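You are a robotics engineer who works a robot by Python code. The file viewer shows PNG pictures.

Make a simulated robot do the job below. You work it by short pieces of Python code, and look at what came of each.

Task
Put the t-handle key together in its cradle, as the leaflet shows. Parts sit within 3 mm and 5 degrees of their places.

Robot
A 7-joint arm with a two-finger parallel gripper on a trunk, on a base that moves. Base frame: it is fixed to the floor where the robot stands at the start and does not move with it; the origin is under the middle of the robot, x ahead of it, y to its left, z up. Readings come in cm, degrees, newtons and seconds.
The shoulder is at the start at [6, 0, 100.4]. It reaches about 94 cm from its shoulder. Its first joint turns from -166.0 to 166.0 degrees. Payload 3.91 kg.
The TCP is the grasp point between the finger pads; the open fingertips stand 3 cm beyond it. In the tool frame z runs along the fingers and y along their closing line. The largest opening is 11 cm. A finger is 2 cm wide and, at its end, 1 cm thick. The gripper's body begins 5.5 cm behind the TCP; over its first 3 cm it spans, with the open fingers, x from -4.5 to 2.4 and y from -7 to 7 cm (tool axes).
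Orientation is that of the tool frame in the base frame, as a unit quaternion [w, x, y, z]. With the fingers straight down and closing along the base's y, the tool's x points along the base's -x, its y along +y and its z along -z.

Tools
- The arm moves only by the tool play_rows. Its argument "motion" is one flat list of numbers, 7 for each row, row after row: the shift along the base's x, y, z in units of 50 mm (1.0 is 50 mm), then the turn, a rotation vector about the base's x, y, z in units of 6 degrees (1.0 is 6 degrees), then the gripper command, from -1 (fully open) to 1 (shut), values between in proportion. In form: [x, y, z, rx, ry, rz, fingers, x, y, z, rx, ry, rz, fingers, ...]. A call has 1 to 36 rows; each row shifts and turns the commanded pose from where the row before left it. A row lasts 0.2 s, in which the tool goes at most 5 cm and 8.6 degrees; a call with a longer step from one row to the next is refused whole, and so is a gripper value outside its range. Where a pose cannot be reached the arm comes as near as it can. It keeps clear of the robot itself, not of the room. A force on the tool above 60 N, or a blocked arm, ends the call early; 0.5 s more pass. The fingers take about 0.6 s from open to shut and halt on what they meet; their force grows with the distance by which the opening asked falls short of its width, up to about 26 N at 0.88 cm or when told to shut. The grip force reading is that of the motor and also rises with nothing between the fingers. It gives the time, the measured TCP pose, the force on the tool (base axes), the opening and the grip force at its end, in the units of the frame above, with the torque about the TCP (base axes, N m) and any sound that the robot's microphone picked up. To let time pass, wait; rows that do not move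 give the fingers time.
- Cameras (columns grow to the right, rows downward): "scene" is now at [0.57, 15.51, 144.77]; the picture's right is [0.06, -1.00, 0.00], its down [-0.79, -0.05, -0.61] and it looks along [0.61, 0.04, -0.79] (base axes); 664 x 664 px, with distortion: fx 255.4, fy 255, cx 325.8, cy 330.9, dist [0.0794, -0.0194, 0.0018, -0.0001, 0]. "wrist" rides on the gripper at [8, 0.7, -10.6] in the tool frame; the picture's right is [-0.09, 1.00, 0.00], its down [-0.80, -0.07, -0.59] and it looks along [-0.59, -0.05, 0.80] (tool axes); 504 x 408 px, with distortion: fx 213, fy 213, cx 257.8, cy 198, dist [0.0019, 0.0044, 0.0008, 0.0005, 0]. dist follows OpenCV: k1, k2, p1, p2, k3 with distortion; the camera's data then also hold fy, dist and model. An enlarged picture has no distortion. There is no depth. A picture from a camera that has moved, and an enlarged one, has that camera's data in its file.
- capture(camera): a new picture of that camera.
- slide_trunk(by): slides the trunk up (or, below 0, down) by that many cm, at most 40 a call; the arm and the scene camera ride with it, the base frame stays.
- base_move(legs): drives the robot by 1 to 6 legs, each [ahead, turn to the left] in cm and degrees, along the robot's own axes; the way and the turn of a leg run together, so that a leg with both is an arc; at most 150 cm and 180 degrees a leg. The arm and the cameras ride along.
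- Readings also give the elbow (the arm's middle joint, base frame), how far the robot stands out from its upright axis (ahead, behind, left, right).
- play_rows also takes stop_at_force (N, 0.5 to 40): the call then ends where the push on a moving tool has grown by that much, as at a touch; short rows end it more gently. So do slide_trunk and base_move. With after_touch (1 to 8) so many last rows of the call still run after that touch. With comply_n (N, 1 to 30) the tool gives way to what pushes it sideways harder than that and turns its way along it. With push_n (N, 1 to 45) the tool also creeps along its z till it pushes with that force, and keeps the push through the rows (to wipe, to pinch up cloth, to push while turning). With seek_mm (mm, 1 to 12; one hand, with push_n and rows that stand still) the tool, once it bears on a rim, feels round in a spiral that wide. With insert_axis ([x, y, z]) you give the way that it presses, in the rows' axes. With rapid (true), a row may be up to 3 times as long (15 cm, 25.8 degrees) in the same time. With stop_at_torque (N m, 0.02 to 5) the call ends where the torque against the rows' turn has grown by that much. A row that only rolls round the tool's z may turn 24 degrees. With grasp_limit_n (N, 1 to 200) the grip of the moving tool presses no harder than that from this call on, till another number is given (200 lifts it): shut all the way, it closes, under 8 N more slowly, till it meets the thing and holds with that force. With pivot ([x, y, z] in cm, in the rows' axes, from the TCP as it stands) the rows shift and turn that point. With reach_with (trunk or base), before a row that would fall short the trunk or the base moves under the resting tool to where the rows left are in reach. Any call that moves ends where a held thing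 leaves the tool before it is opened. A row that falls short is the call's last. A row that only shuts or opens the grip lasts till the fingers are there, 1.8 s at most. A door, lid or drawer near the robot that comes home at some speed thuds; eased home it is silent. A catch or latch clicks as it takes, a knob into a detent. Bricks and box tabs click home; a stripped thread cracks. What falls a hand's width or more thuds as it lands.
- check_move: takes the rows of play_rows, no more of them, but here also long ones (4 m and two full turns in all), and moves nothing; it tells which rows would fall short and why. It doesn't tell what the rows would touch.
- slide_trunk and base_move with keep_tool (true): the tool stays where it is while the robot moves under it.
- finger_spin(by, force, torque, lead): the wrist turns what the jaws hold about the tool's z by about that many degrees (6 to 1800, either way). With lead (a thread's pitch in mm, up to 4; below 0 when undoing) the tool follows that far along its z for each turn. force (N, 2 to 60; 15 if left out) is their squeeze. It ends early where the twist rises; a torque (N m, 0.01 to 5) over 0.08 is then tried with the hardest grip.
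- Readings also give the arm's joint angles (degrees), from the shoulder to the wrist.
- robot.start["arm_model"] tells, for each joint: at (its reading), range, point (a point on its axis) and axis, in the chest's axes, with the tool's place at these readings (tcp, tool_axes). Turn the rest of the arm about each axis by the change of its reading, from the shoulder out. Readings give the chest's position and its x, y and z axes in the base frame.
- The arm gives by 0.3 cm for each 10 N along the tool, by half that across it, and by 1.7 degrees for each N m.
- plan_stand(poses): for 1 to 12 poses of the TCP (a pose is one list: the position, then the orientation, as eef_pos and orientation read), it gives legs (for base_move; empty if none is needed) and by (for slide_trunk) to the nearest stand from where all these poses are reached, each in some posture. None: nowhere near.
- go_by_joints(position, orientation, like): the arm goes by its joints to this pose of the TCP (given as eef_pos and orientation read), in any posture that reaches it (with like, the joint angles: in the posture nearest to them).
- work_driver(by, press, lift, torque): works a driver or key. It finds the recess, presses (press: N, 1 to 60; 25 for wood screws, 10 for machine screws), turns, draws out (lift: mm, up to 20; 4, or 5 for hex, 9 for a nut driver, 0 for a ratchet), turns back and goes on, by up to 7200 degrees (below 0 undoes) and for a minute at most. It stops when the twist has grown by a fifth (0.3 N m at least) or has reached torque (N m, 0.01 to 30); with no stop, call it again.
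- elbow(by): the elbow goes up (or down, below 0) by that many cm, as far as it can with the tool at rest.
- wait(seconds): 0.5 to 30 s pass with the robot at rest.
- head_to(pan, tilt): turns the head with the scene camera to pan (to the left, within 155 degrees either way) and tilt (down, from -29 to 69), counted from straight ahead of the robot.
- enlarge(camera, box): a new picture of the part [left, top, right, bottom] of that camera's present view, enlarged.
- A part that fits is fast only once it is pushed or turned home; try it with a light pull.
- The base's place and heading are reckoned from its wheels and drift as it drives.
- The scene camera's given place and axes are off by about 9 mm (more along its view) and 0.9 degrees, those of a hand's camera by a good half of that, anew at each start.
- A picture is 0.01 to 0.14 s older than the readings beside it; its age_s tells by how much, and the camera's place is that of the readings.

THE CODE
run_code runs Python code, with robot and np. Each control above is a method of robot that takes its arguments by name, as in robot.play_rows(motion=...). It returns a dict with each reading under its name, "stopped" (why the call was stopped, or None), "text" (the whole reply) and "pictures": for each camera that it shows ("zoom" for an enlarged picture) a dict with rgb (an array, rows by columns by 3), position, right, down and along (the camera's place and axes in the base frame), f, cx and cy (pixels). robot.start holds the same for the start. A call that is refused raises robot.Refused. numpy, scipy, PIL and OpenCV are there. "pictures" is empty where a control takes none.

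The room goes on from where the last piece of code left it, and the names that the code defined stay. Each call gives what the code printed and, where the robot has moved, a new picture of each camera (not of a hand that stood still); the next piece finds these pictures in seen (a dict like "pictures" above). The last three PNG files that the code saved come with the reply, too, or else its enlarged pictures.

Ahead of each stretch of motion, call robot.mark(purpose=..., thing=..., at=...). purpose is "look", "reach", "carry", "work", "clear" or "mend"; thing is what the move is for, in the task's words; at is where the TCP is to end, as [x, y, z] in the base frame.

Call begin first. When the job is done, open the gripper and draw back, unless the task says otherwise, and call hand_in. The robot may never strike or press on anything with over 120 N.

Request:
begin()

```text
The code runs in /workdir/runs/start0.
time_s: 0.0
eef_pos: [34.06, 20.56, 100.84]
orientation: [0.0, 0.0, 1.0, 0.0]
force: [-0.4, 1.1, -0.3]
wrist_torque: [0.0, 0.0, 0.02]
grip_width: 11.05
finger_force: 0.0
joint angles: [-11.5, 0.5, 24.6, 124.9, -0.3, 54.7, 36.3]
elbow: [9.21, 2.2, 138.58]
trunk travel left (down, up): [-44.9, 16.1]
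robot x, y, heading: [-0.05, -0.03, 0.2]
stands out: [40.0, 25.0, 27.5, 25.8]
chest position: [-0.03, 0.03, 100.48]
chest axes: [[1.0, 0.0, 0.0], [0.0, 1.0, -0.0001], [0.0, 0.0001, 1.0]]
head pan, tilt: [3.5, 52.6]
at 0 s; pictures: scene, wrist
```

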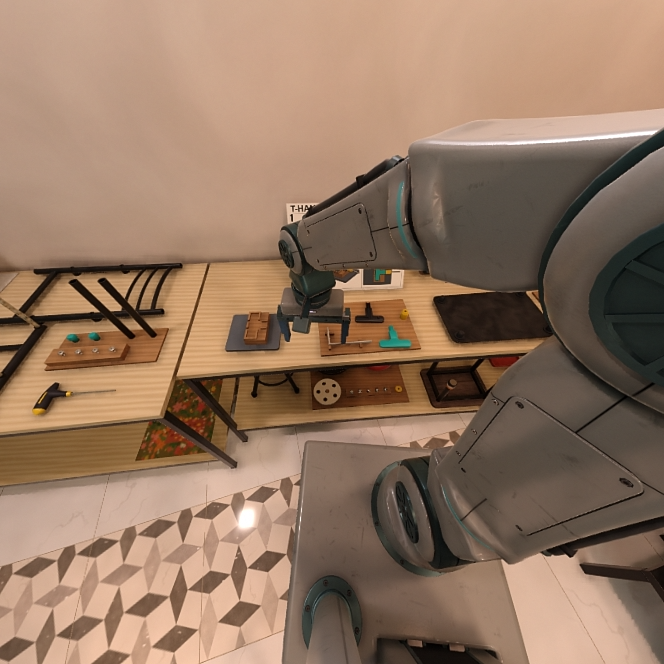

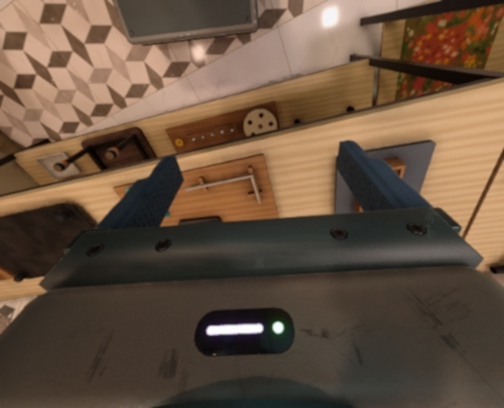

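```python
import json
print({k:(v if k not in('pictures','text') else None) for k,v in robot.start.items()})
from PIL import Image
def Z(cam,box,name):
    r=robot.enlarge(camera=cam,box=box)
    p=r['pictures']['zoom']
    Image.fromarray(p['rgb']).save(name+'.png')
    print({k:v for k,v in p.items() if k!='rgb'},p['rgb'].shape)
    return p
z1=Z('scene',[310,270,430,390],'z1')
z2=Z('scene',[200,275,310,385],'z2')
z3=Z('scene',[275,180,415,320],'z3')
```

```text
{'stopped': None, 'text': None, 'time_s': 0.0, 'eef_pos': [34.06, 20.56, 100.84], 'orientation': [0.0, 0.0, 1.0, 0.0], 'force': [-0.4, 1.1, -0.3], 'wrist_torque': [0.0, 0.0, 0.02], 'grip_width': 11.05, 'finger_force': 0.0, 'joint angles': [-11.5, 0.5, 24.6, 124.9, -0.3, 54.7, 36.3], 'elbow': [9.21, 2.2, 138.58], 'trunk travel left (down, up)': [-44.9, 16.1], 'robot x, y, heading': [-0.05, -0.03, 0.2], 'stands out': [40.0, 25.0, 27.5, 25.8], 'chest position': [-0.03, 0.03, 100.48], 'chest axes': [[1.0, 0.0, 0.0], [0.0, 1.0, -0.0001], [0.0, 0.0001, 1.0]], 'head pan, tilt': [3.5, 52.6], 'pictures': None, 'arm_model': {'at': [-11.53, 0.49, 24.61, 124.89, -0.25, 54.67, 36.29], 'range': [[-164.0, 164.0], [-84.0, 118.0], [-147.0, 147.0], [2.0, 147.0], [-164.0, 164.0], [-115.0, 115.0], [-172.0, 172.0]], 'point': [[6.0, -0.01, -15.99], [6.0, -0.01, 0.01], [6.09, 0.0, 11.41], [9.37, 2.28, 37.98], [18.5, 8.96, 34.58], [34.16, 20.46, 20.82], [34.16, 20.46, 13.82]], 'axis': [[0.0, 0.0001, -1.0], [-0.1999, 0.9798, 0.0001], [0.0083, 0.0016, 1.0], [-0.5897, 0.8076, 0.0036], [0.6577, 0.4829, -0.5782], [-0.5918, 0.8061, 0.0], [0.0, 0.0, -1.0]], 'slides': [False, False, False, False, False, False, False], 'tcp': [34.16, 20.46, 0.32], 'tool_axes': [[-1.0, 0.0, 0.0], [0.0, 1.0, 0.0], [0.0, 0.0, -1.0]]}}
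{'position': array([  0.57,  15.51, 144.77]), 'right': array([ 6.040e-02, -9.982e-01,  1.000e-04]), 'down': array([-0.7931, -0.0481, -0.6072]), 'along': array([ 0.6061,  0.0366, -0.7945]), 'f': 1416.8, 'cx': 90.2, 'cy': 337.2, 'age_s': 0.045} (664, 664, 3)
{'position': array([  0.57,  15.51, 144.77]), 'right': array([ 6.040e-02, -9.982e-01,  1.000e-04]), 'down': array([-0.7931, -0.0481, -0.6072]), 'along': array([ 0.6061,  0.0366, -0.7945]), 'f': 1545.0, 'cx': 753.3, 'cy': 337.7, 'age_s': 0.045} (664, 664, 3)
{'position': array([  0.57,  15.51, 144.77]), 'right': array([ 6.040e-02, -9.982e-01,  1.000e-04]), 'down': array([-0.7931, -0.0481, -0.6072]), 'along': array([ 0.6061,  0.0366, -0.7945]), 'f': 1219.9, 'cx': 241.9, 'cy': 711.1, 'age_s': 0.045} (664, 664, 3)
at 0 s; pictures: z1.png, z2.png, z3.png
```

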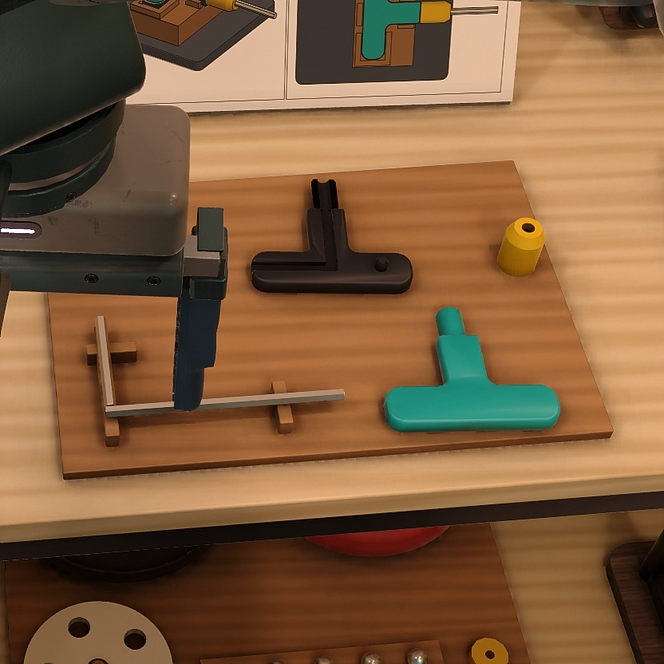

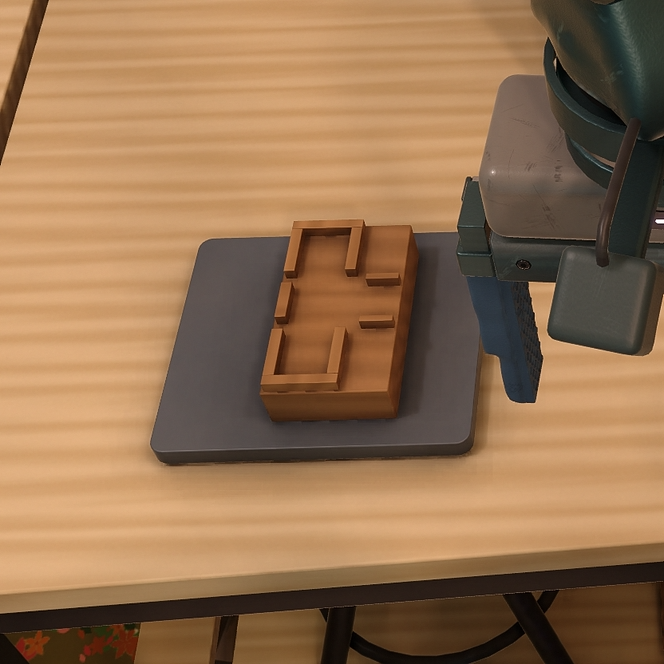

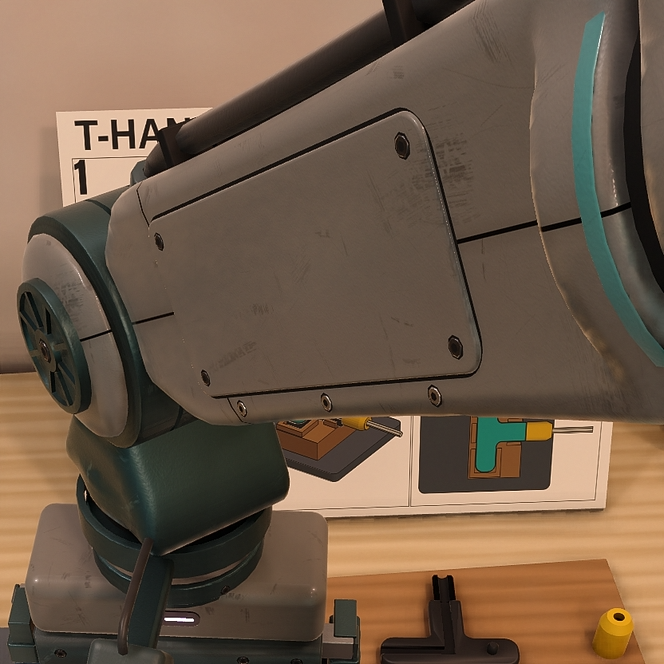

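```python
import cv2
from scipy.spatial.transform import Rotation as Rot
np.set_printoptions(precision=3,suppress=True)
S0=robot.start['pictures']['scene']; W0=robot.start['pictures']['wrist']
print({k:v for k,v in S0.items() if k!='rgb'}); print({k:v for k,v in W0.items() if k!='rgb'})
def KD(p):
    K=np.array([[p['f'],0,p['cx']],[0,p.get('fy',p['f']),p['cy']],[0,0,1.]])
    D=np.array(p.get('dist',[0,0,0,0,0]),float)
    return K,D
def Rc(p): return np.array([p['right'],p['down'],p['along']],float).T
def ray(p,uv):
    K,D=KD(p)
    n=cv2.undistortPoints(np.array([[uv]],float),K,D)[0,0]
    d=Rc(p)@np.array([n[0],n[1],1.]); return np.array(p['position'],float),d/np.linalg.norm(d)
def onz(p,uv,z):
    o,d=ray(p,uv); return o+d*(z-o[2])/d[2]
def proj(p,X):
    K,D=KD(p); X=np.atleast_2d(np.array(X,float))
    Xc=(X-np.array(p['position']))@Rc(p)
    return cv2.projectPoints(Xc,np.zeros(3),np.zeros(3),K,D)[0][:,0]
def tri(*obs):
    A=np.zeros((3,3));b=np.zeros(3);rs=[]
    for p,uv in obs:
        o,d=ray(p,uv);M=np.eye(3)-np.outer(d,d);A+=M;b+=M@o;rs.append((o,M))
    X=np.linalg.solve(A,b)
    return X,[round(float(np.linalg.norm(M@(X-o))),2) for o,M in rs]
w1=Z('wrist',[160,130,290,230],'w1')
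w2=Z('wrist',[320,120,450,220],'w2')
```

```text
{'position': array([  0.57,  15.51, 144.77]), 'right': array([ 0.06 , -0.998,  0.   ]), 'down': array([-0.793, -0.048, -0.607]), 'along': array([ 0.606,  0.037, -0.794]), 'f': 255.4, 'cx': 325.8, 'cy': 330.9, 'fy': 255.0, 'dist': array([ 0.079, -0.019,  0.002, -0.   ,  0.   ]), 'model': 'radial', 'age_s': 0.045}
{'position': array([ 26.16,  21.15, 111.28]), 'right': array([ 0.087,  0.996, -0.001]), 'down': array([ 0.801, -0.07 ,  0.595]), 'along': array([ 0.593, -0.052, -0.804]), 'f': 213.0, 'cx': 257.8, 'cy': 198.0, 'fy': 213.0, 'dist': array([0.002, 0.004, 0.001, 0.001, 0.   ]), 'model': 'radial', 'age_s': 0.014}
{'position': array([ 26.16,  21.15, 111.28]), 'right': array([ 0.087,  0.996, -0.001]), 'down': array([ 0.801, -0.07 ,  0.595]), 'along': array([ 0.593, -0.052, -0.804]), 'f': 825.7, 'cx': 379.2, 'cy': 273.9, 'age_s': 0.014} (408, 504, 3)
{'position': array([ 26.16,  21.15, 111.28]), 'right': array([ 0.087,  0.996, -0.001]), 'down': array([ 0.801, -0.07 ,  0.595]), 'along': array([ 0.593, -0.052, -0.804]), 'f': 832.6, 'cx': -242.9, 'cy': 313.5, 'age_s': 0.014} (408, 504, 3)
at 0 s; pictures: w1.png, w2.png
```

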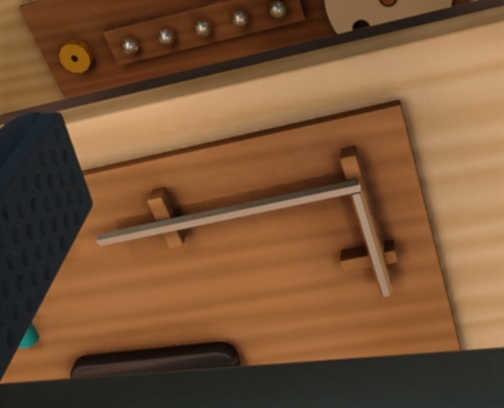

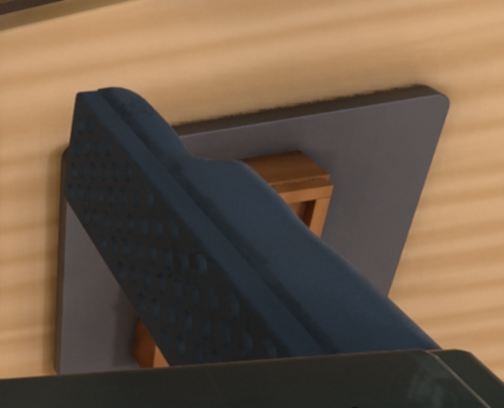

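```python
print('tray corner',tri((z1,(63,474)),(w1,(401,103))))
print('key tip',tri((z1,(344,394)),(w1,(98,240))))
print('key short',tri((z1,(100,317)),(w1,(386,295))))
print('key corner',tri((z1,(108,409)),(w1,(359,186))))
print('plate corner',tri((z2,(151,448)),(w2,(449,98))))
for z in (70,75,80):
    print(z,'black',onz(z1,(330,270),z),'teal',onz(z1,(470,405),z),'cap',onz(z1,(520,262),z),'cradle',onz(z2,(310,305),z+3),'leaflet',onz(z1,(512,103),z))
```

```text
tray corner (array([42.767, 20.159, 76.104]), [0.61, 0.61])
key tip (array([51.052,  3.076, 73.304]), [0.49, 0.49])
key short (array([61.095, 18.528, 67.105]), [0.42, 0.42])
key corner (array([48.202, 17.762, 74.493]), [0.66, 0.66])
plate corner (array([42.482, 49.218, 77.607]), [0.22, 0.22])
70 black [64.428  2.809 70.   ] teal [53.623 -5.671 70.   ] cap [ 65.95  -10.353  70.   ] cradle [56.169 45.261 73.   ] leaflet [ 81.92  -11.704  70.   ]
75 black [60.158  3.658 75.   ] teal [50.075 -4.254 75.   ] cap [61.578 -8.624 75.   ] cradle [52.296 43.188 78.   ] leaflet [76.48  -9.884 75.   ]
80 black [55.888  4.507 80.   ] teal [46.528 -2.838 80.   ] cap [57.206 -6.894 80.   ] cradle [48.422 41.115 83.   ] leaflet [71.04  -8.064 80.   ]
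at 0 s; pictures: none, as the robot has not moved
```

```python
def crop(p,box,name,s=4,pts=None):
    im=p['rgb'] if isinstance(p,dict) else p
    c=im[box[1]:box[3],box[0]:box[2]]
    c=cv2.resize(c,None,fx=s,fy=s,interpolation=cv2.INTER_CUBIC)
    Image.fromarray(c).save(name+'.png'); return c
g=lambda im,ga:(255*(im/255.)**ga).astype(np.uint8)
crop(g(z1['rgb'],0.6),[230,160,430,310],'c1',5)
crop(z2,[230,200,450,440],'c2',4)
crop(z1,[370,200,590,450],'c3',4)
```

```text
at 0 s; pictures: c1.png, c2.png, c3.png
```

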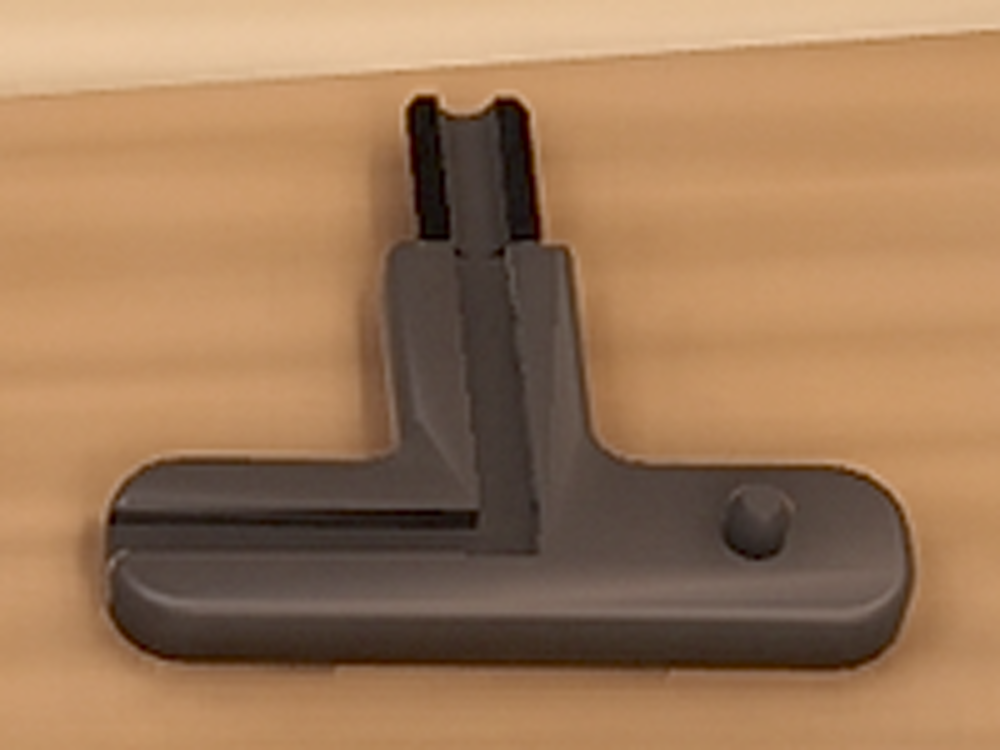

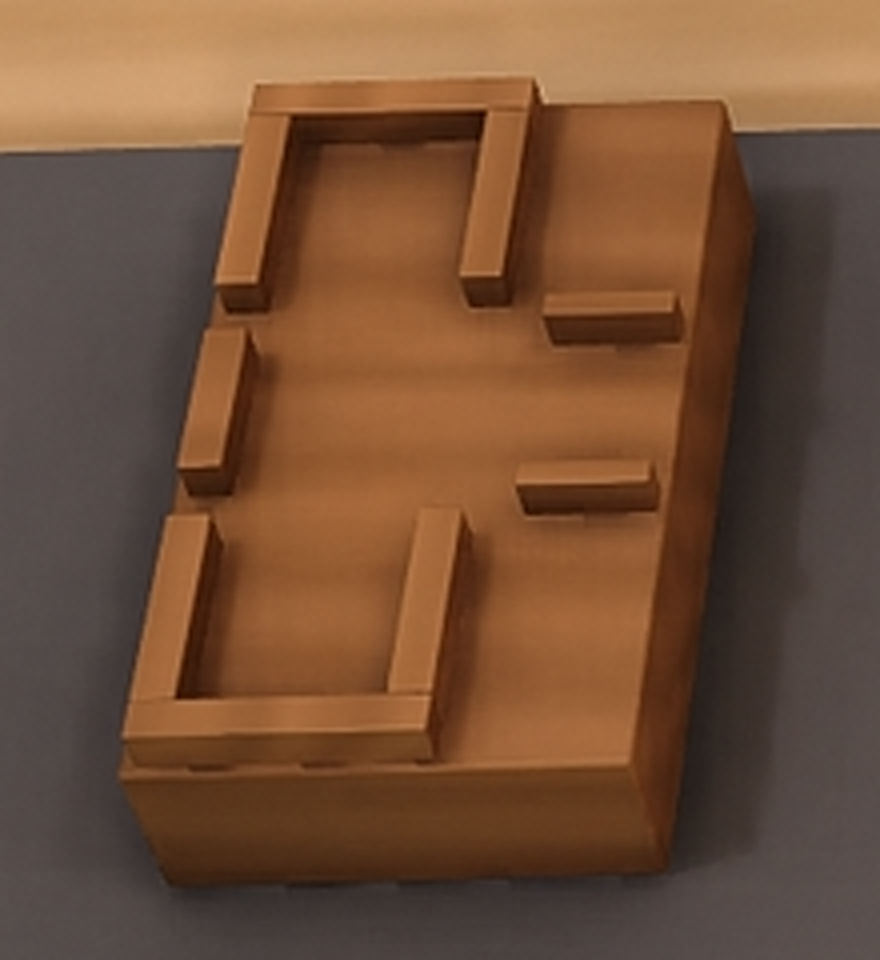

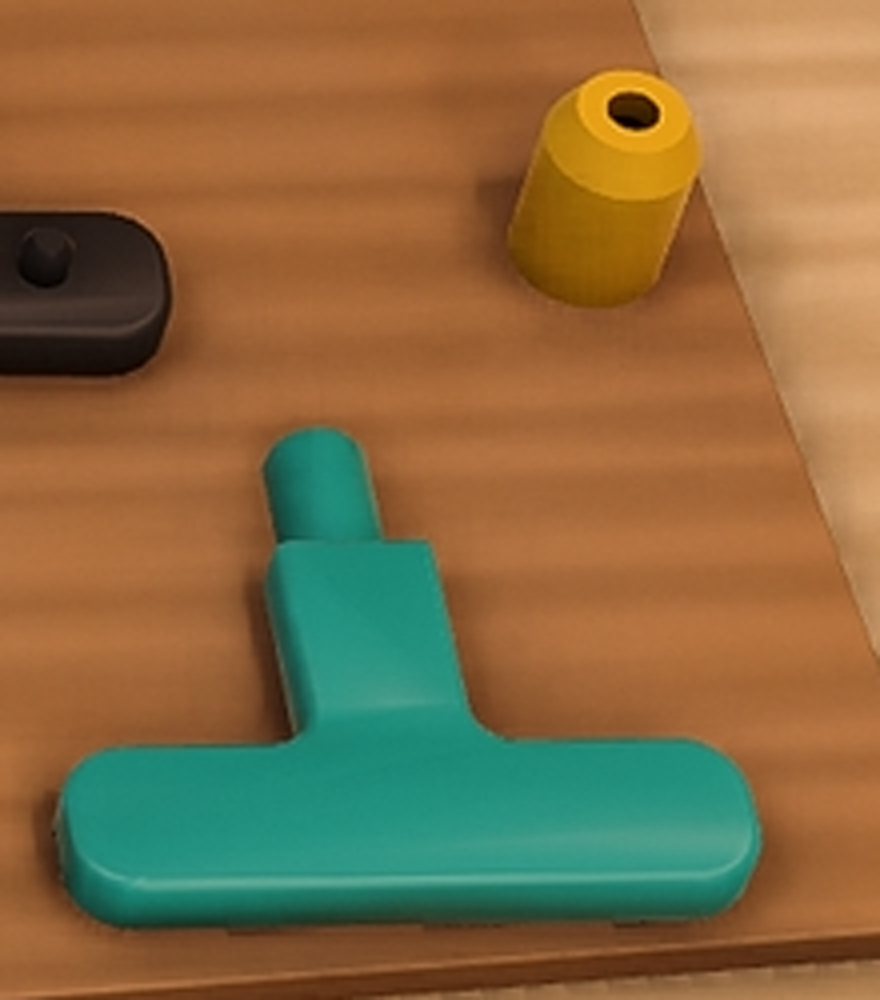

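```python
def q2R(q): return Rot.from_quat([q[1],q[2],q[3],q[0]])
def R2q(R):
    q=R.as_quat(); return [float(q[3]),float(q[0]),float(q[1]),float(q[2])]
RD=q2R([0,0,1,0])
def yawR(a): return Rot.from_euler('z',a,degrees=True)*RD
st={'r':robot.start,'g':-1.0}
def gcmd(w): return float(np.clip(1-2*w/11.0,-1,1))
def pose():
    r=st['r']; return np.array(r['eef_pos'],float),q2R(r['orientation'])
def show(r):
    st['r']=r
    print({k:r.get(k) for k in ('stopped','time_s','eef_pos','orientation','force','wrist_torque','grip_width','finger_force','joint angles','elbow')})
def rows_to(p0,R0,p1,R1,g0,g1,v=3.5,w=6.5,n=None):
    d=np.array(p1,float)-p0; rv=(R1*R0.inv()).as_rotvec(degrees=True)
    if n is None: n=max(2,int(np.ceil(max(np.linalg.norm(d)/v,np.linalg.norm(rv)/w)))+1)
    wt=np.ones(n)
    if n>=4: wt[0]=wt[-1]=0.5
    wt/=wt.sum(); c=np.cumsum(wt)
    return [list(d*a/5)+list(rv*a/6)+[g0+(g1-g0)*cc] for a,cc in zip(wt,c)]
def flat(rows): return [float(np.clip(x,-1,1)) if i==6 else float(x) for r in rows for i,x in enumerate(r)]
def play(rows,**kw):
    r=robot.play_rows(motion=flat(rows),**kw); st['g']=float(np.clip(rows[-1][6],-1,1)); show(r); return r
def go(p1,R1=None,w=None,v=3.5,wv=6.5,n=None,hold=0,**kw):
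    p0,R0=pose()
    if R1 is None: R1=R0
    g1=st['g'] if w is None else gcmd(w)
    rows=rows_to(p0,R0,p1,R1,st['g'],g1,v,wv,n)+[[0]*6+[g1]]*hold
    return play(rows,**kw)
p0,R0=pose()
print(robot.check_move(motion=flat(rows_to(p0,R0,[55,-6,93],RD,-1,-1)))['text'])
robot.mark(purpose='reach',thing='lower handle half on the tray (uncovering the leaflet)',at=[55,-6,93])
r=go([55,-6,93],RD)
print(r['text'])
```

```text
every row is in reach
{'stopped': None, 'time_s': 2.7, 'eef_pos': [55.08, -6.19, 93.02], 'orientation': [-0.001, 0.0, 1.0, 0.0], 'force': [-0.7, -0.3, -0.1], 'wrist_torque': [-0.01, 0.03, -0.01], 'grip_width': 11.05, 'finger_force': 0.0, 'joint angles': [13.0, 26.4, 7.4, 103.3, -4.2, 50.7, -3.7], 'elbow': [25.71, -4.56, 132.8]}
time_s: 2.7
eef_pos: [55.08, -6.19, 93.02]
orientation: [-0.001, 0.0, 1.0, 0.0]
force: [-0.7, -0.3, -0.1]
wrist_torque: [-0.01, 0.03, -0.01]
grip_width: 11.05
finger_force: 0.0
joint angles: [13.0, 26.4, 7.4, 103.3, -4.2, 50.7, -3.7]
elbow: [25.71, -4.56, 132.8]
joints allow a turn about the tool's z of: [230.0, -210.0]
trunk travel left (down, up): [-44.9, 16.1]
robot x, y, heading: [-0.05, -0.03, 0.2]
stands out: [60.0, 25.0, 25.8, 25.8]
chest position: [-0.03, 0.03, 100.48]
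chest axes: [[1.0, -0.0001, 0.0], [0.0001, 1.0, -0.0001], [0.0, 0.0001, 1.0]]
head pan, tilt: [3.5, 52.6]
at 3 s; pictures: scene, wrist
```

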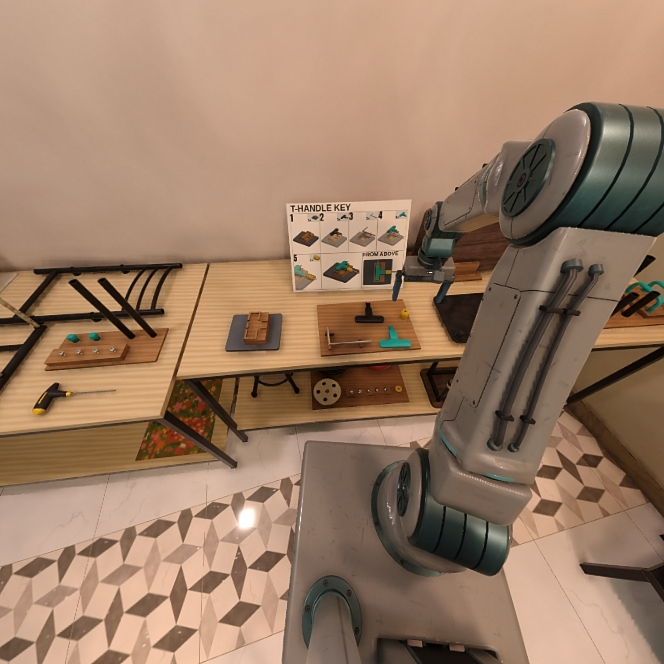

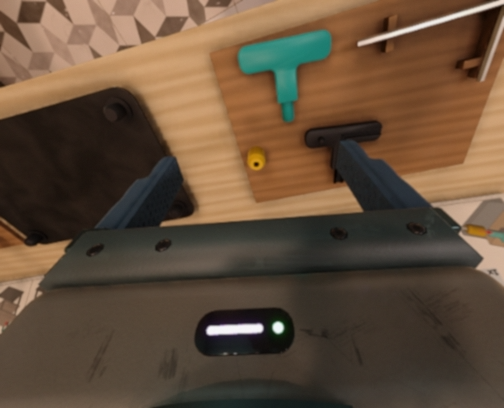

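```python
S1=seen['scene'];W1=seen['wrist']
l0=Z('scene',[282,180,418,316],'l0')
l1=Z('scene',[285,200,355,270],'l1')
l2=Z('scene',[345,195,415,265],'l2')
```

```text
{'position': array([  0.56,  15.51, 144.77]), 'right': array([ 0.06 , -0.998,  0.   ]), 'down': array([-0.793, -0.048, -0.607]), 'along': array([ 0.606,  0.036, -0.794]), 'f': 1256.4, 'cx': 214.7, 'cy': 732.1, 'age_s': 0.039} (664, 664, 3)
{'position': array([  0.56,  15.51, 144.77]), 'right': array([ 0.06 , -0.998,  0.   ]), 'down': array([-0.793, -0.048, -0.607]), 'along': array([ 0.606,  0.036, -0.794]), 'f': 2434.5, 'cx': 386.6, 'cy': 1235.9, 'age_s': 0.039} (664, 664, 3)
{'position': array([  0.56,  15.51, 144.77]), 'right': array([ 0.06 , -0.998,  0.   ]), 'down': array([-0.793, -0.048, -0.607]), 'along': array([ 0.606,  0.036, -0.794]), 'f': 2450.8, 'cx': -181.0, 'cy': 1286.6, 'age_s': 0.039} (664, 664, 3)
at 3 s; pictures: l0.png, l1.png, l2.png
```

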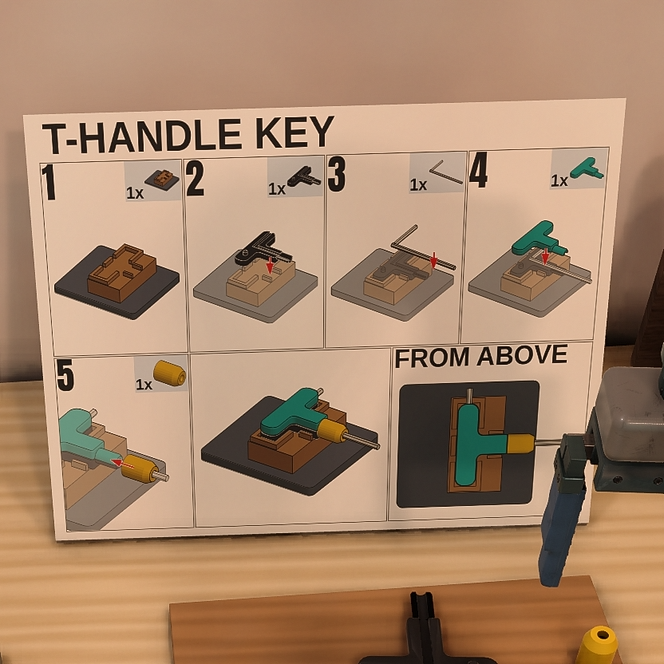

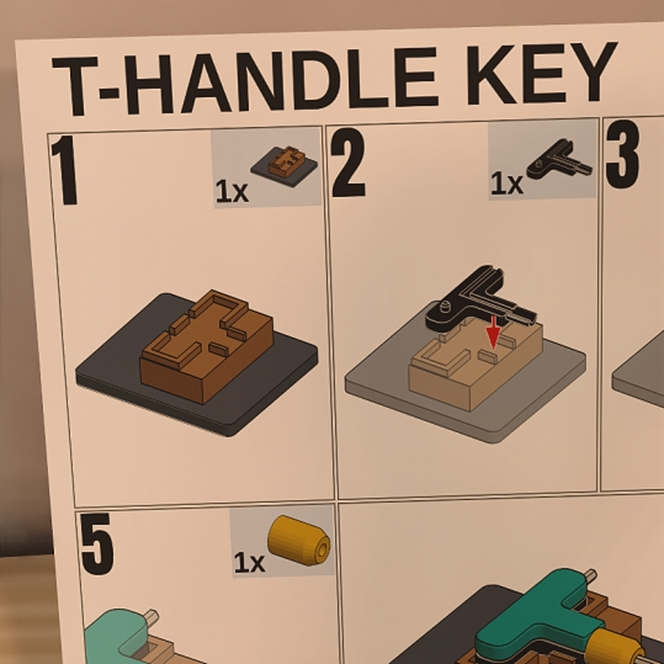

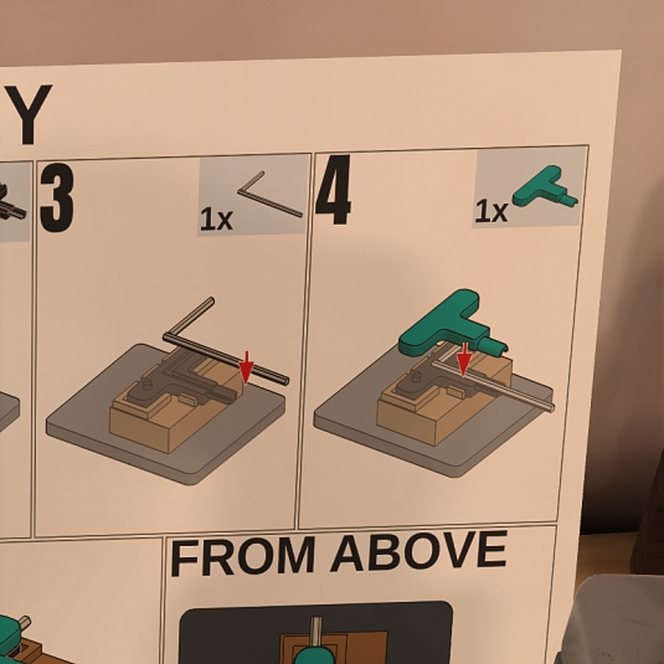

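```python
l3=Z('scene',[287,250,329,292],'l3')
l4=Z('scene',[320,248,364,292],'l4')
l5=Z('scene',[360,246,406,292],'l5')
```

```text
{'position': array([  0.56,  15.51, 144.77]), 'right': array([ 0.06 , -0.998,  0.   ]), 'down': array([-0.793, -0.048, -0.607]), 'along': array([ 0.606,  0.036, -0.794]), 'f': 4048.5, 'cx': 613.5, 'cy': 1278.1, 'age_s': 0.039} (664, 664, 3)
{'position': array([  0.56,  15.51, 144.77]), 'right': array([ 0.06 , -0.998,  0.   ]), 'down': array([-0.793, -0.048, -0.607]), 'along': array([ 0.606,  0.036, -0.794]), 'f': 3862.5, 'cx': 87.8, 'cy': 1249.3, 'age_s': 0.039} (664, 664, 3)
{'position': array([  0.56,  15.51, 144.77]), 'right': array([ 0.06 , -0.998,  0.   ]), 'down': array([-0.793, -0.048, -0.607]), 'along': array([ 0.606,  0.036, -0.794]), 'f': 3711.6, 'cx': -492.2, 'cy': 1226.5, 'age_s': 0.039} (664, 664, 3)
at 3 s; pictures: l3.png, l4.png, l5.png
```

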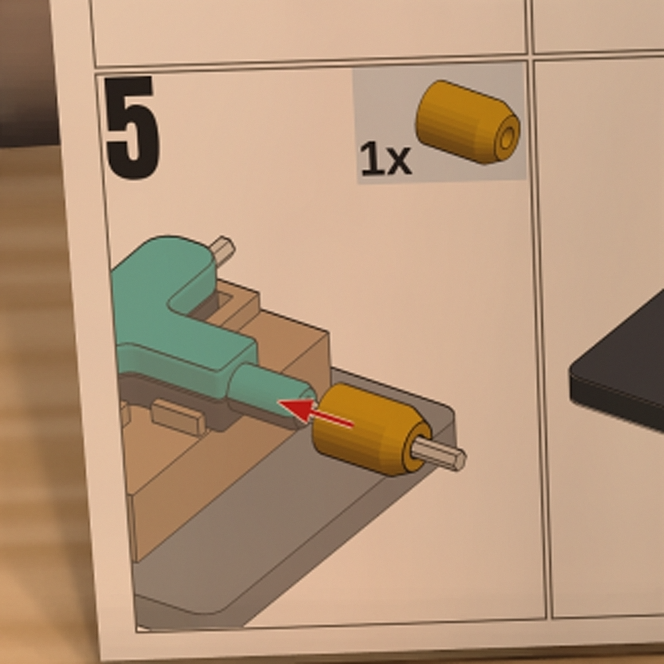

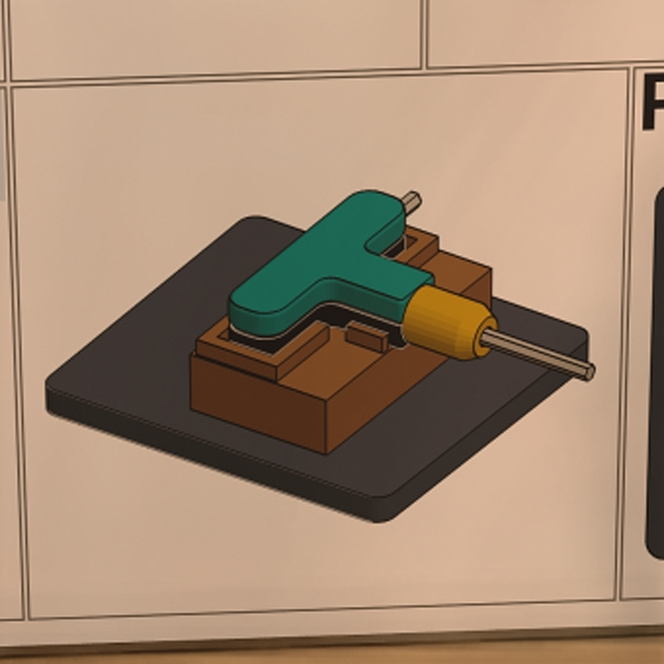

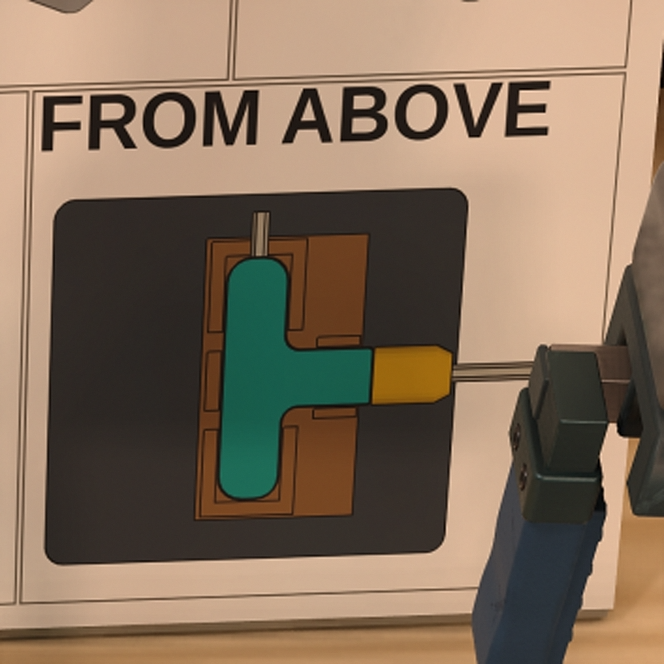

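```python
def Z(cam,box,name,quiet=True):
    r=robot.enlarge(camera=cam,box=box)
    p=dict(r['pictures']['zoom']); p['cam']=cam; p['tcp'],p['Rt']=pose()
    if name: Image.fromarray(p['rgb']).save(name+'.png')
    return p
a1=Z('scene',[312,272,422,382],'a1')
a2=Z('scene',[200,275,310,385],None)
b1=Z('wrist',[215,20,345,125],'b1')
b2=Z('wrist',[235,90,395,220],'b2')
```

```text
at 3 s; pictures: a1.png, b1.png, b2.png
```

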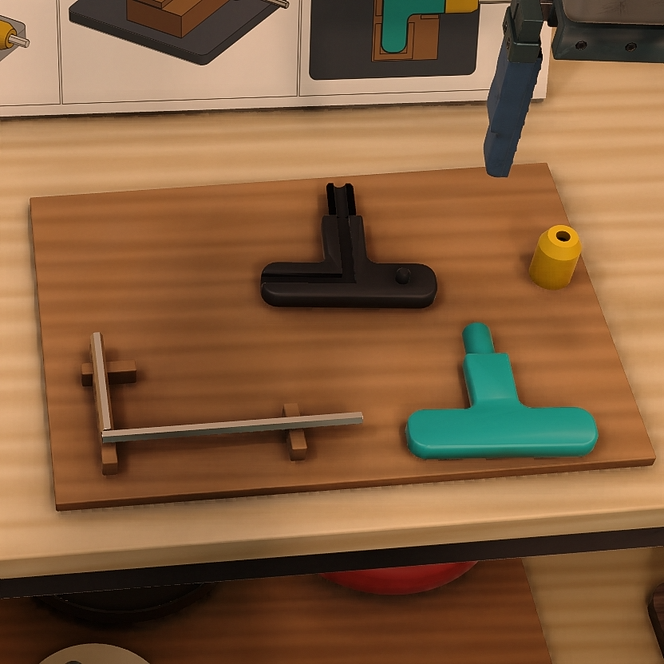

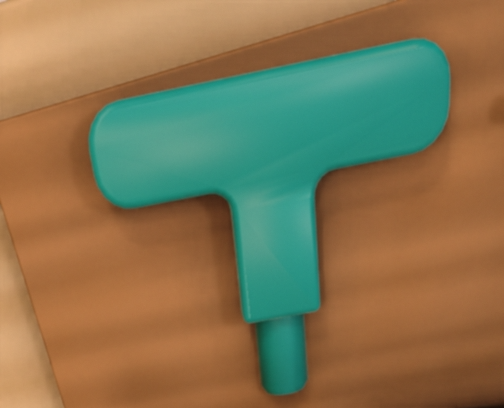

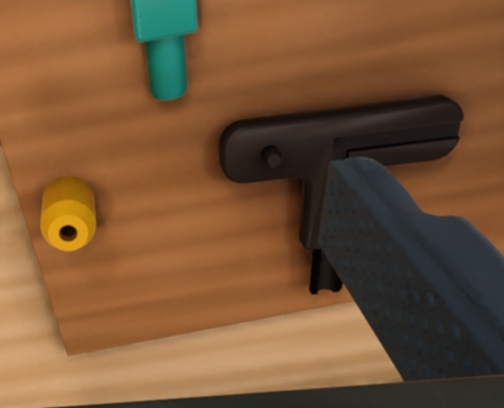

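```python
b3=Z('wrist',[344,0,504,130],'b3')
b4=Z('wrist',[225,135,289,187],'b4')
b5=Z('wrist',[200,0,504,246],'b5')
for p in (b1,b2,b3,b4,b5): print({k:v for k,v in p.items() if k not in('rgb','Rt')})
```

```text
{'position': array([ 47.17,  -5.6 , 103.64]), 'right': array([0.088, 0.996, 0.001]), 'down': array([ 0.802, -0.071,  0.593]), 'along': array([ 0.591, -0.052, -0.805]), 'f': 826.7, 'cx': 166.0, 'cy': 690.5, 'age_s': 0.041, 'cam': 'wrist', 'tcp': array([55.08, -6.19, 93.02])}
{'position': array([ 47.17,  -5.6 , 103.64]), 'right': array([0.088, 0.996, 0.001]), 'down': array([ 0.802, -0.071,  0.593]), 'along': array([ 0.591, -0.052, -0.805]), 'f': 668.9, 'cx': 72.8, 'cy': 339.2, 'age_s': 0.041, 'cam': 'wrist', 'tcp': array([55.08, -6.19, 93.02])}
{'position': array([ 47.17,  -5.6 , 103.64]), 'right': array([0.088, 0.996, 0.001]), 'down': array([ 0.802, -0.071,  0.593]), 'along': array([ 0.591, -0.052, -0.805]), 'f': 670.6, 'cx': -265.5, 'cy': 620.4, 'age_s': 0.041, 'cam': 'wrist', 'tcp': array([55.08, -6.19, 93.02])}
{'position': array([ 47.17,  -5.6 , 103.64]), 'right': array([0.088, 0.996, 0.001]), 'down': array([ 0.802, -0.071,  0.593]), 'along': array([ 0.591, -0.052, -0.805]), 'f': 1672.3, 'cx': 258.4, 'cy': 494.8, 'age_s': 0.041, 'cam': 'wrist', 'tcp': array([55.08, -6.19, 93.02])}
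{'position': array([ 47.17,  -5.6 , 103.64]), 'right': array([0.088, 0.996, 0.001]), 'down': array([ 0.802, -0.071,  0.593]), 'along': array([ 0.591, -0.052, -0.805]), 'f': 354.6, 'cx': 97.7, 'cy': 328.4, 'age_s': 0.041, 'cam': 'wrist', 'tcp': array([55.08, -6.19, 93.02])}
at 3 s; pictures: b3.png, b4.png, b5.png
```

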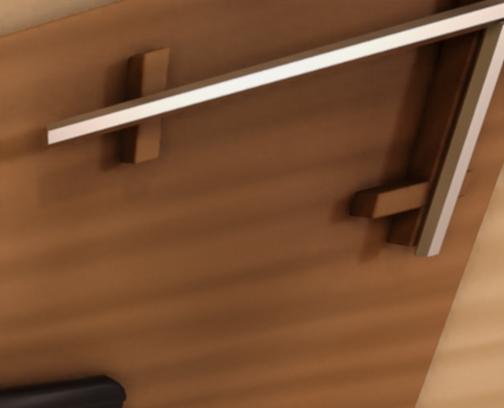

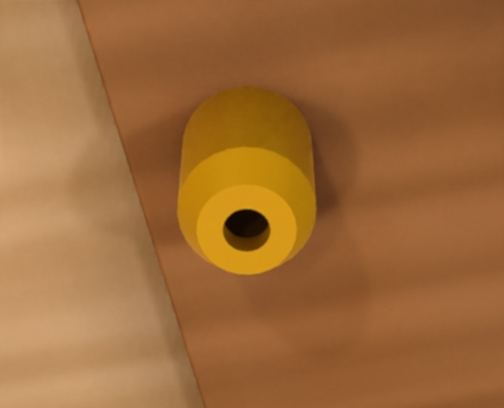

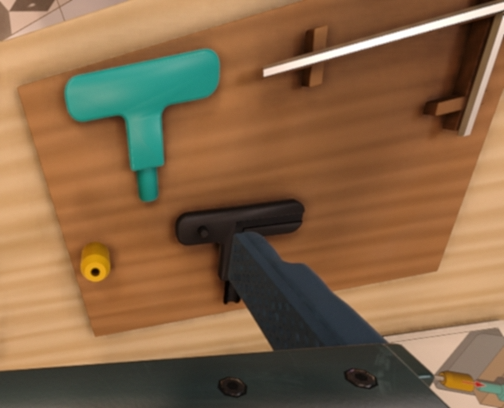

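```python
for p in (z1,z2,z3): p['cam']='scene'; p['tcp']=np.array(robot.start['eef_pos']); p['Rt']=RD
for p in (w1,w2): p['cam']='wrist'; p['tcp']=np.array(robot.start['eef_pos']); p['Rt']=RD
f1=Z('wrist',[110,140,210,221],'f1')
f2=Z('wrist',[320,125,420,206],'f2')
f3=Z('scene',[385,245,465,325],'f3')
print(repr(st['r']['orientation']), [repr(b1[k].tolist()) for k in ('right','down','along','position')])
```

```text
[-0.001, 0.0, 1.0, 0.0] ['[0.088, 0.9961, 0.0006]', '[0.8022, -0.0713, 0.5927]', '[0.5905, -0.0517, -0.8054]', '[47.17, -5.6, 103.64]']
at 3 s; pictures: f1.png, f2.png, f3.png
```

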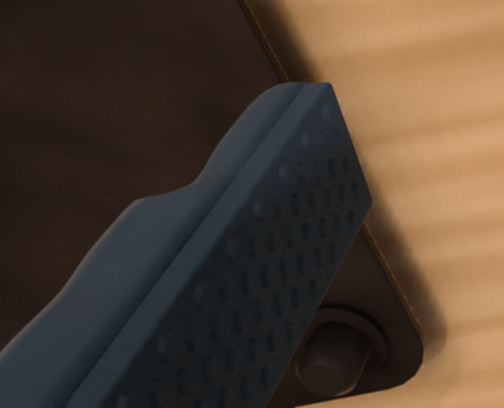

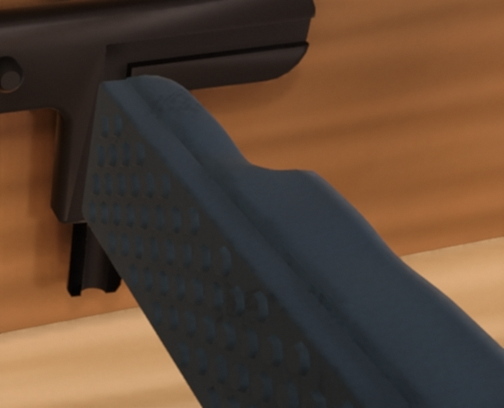

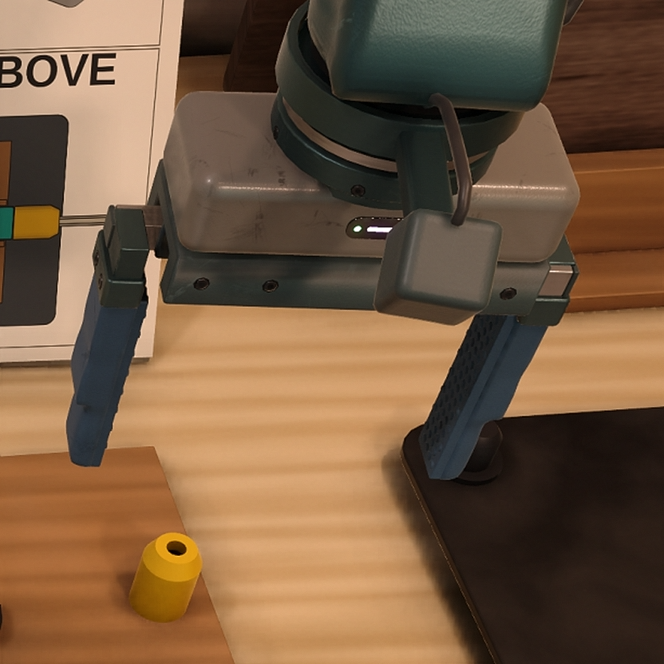

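```python
def T2B(p,x): return p['tcp']+p['Rt'].apply(x)
for nm,p in (('f1',f1),('f2',f2),('f3',f3),('z1',z1),('z2',z2)):
    for sy in (-1,1):
        print(nm,sy,[proj(p,T2B(p,[sx,sy*5.52,3]))[0].round(1).tolist() for sx in (1,-1)])
def patches(items,name,r=12,s=10,cols=5,ga=0.8):
    tiles=[]
    for lab,p,uv in items:
        im=p['rgb']; M=np.array([[s,0,-(uv[0]-r)*s],[0,s,-(uv[1]-r)*s]],float)
        t=g(cv2.warpAffine(im,M,(2*r*s,2*r*s),flags=cv2.INTER_CUBIC),ga).copy()
        c=r*s
        for a,b in (((c-25,c),(c-6,c)),((c+6,c),(c+25,c)),((c,c-25),(c,c-6)),((c,c+6),(c,c+25))): cv2.line(t,a,b,(255,0,0),1)
        cv2.putText(t,'%s %.1f,%.1f'%(lab,uv[0],uv[1]),(3,14),cv2.FONT_HERSHEY_SIMPLEX,0.45,(255,255,255),1)
        t[:,0]=0;t[0]=0
        tiles.append(t)
    while len(tiles)%cols: tiles.append(np.zeros_like(tiles[0]))
    Image.fromarray(np.vstack([np.hstack(tiles[i:i+cols]) for i in range(0,len(tiles),cols)])).save(name+'.png')
OB={
'trNL':[(a1,(55,505)),(w1,(400,104))],
'trNR':[(a1,(655,459)),(b5,(19,89))],
'trFL':[(a1,(30,198)),(b5,(438,270))],
'trFR':[(a1,(547,163)),(b2,(69,354))],
'capH':[(a1,(563,236)),(b4,(246.5,230)),(f3,(176.5,548.5))],
'keyT':[(a1,(362,414)),(b3,(48,137)),(w1,(98,242))],
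'keyS':[(a1,(97,333)),(b3,(433,255)),(w1,(387,295))],
'tealR':[(a1,(509,353)),(b1,(248,322))],
'grv':[(a1,(356,281)),(f2,(106,46))],
'blk1':[(a1,(306,448)),(b3,(143,52)),(w1,(147,200))],
'blk2':[(a1,(298,403)),(b3,(134,163)),(w1,(170,248))],
'blk3':[(a1,(135,361)),(b3,(371,218)),(w1,(344,271))],
}
patches([(k,p,uv) for k,v in OB.items() for p,uv in v],'pt')
```

```text
f1 -1 [[361.0, 145.7], [399.9, 260.2]]
f1 1 [[1144.9, 82.9], [1127.0, 206.2]]
f2 -1 [[-695.9, 221.2], [-657.0, 335.7]]
f2 1 [[88.0, 158.4], [70.1, 281.7]]
f3 -1 [[383.0, 488.3], [372.5, 447.5]]
f3 1 [[65.5, 474.5], [60.1, 434.0]]
z1 -1 [[150.6, 405.6], [152.2, 365.6]]
z1 1 [[-122.0, 392.0], [-114.7, 352.5]]
z2 -1 [[819.1, 412.3], [821.0, 368.6]]
z2 1 [[521.9, 397.5], [529.8, 354.4]]
at 3 s; pictures: pt.png
```

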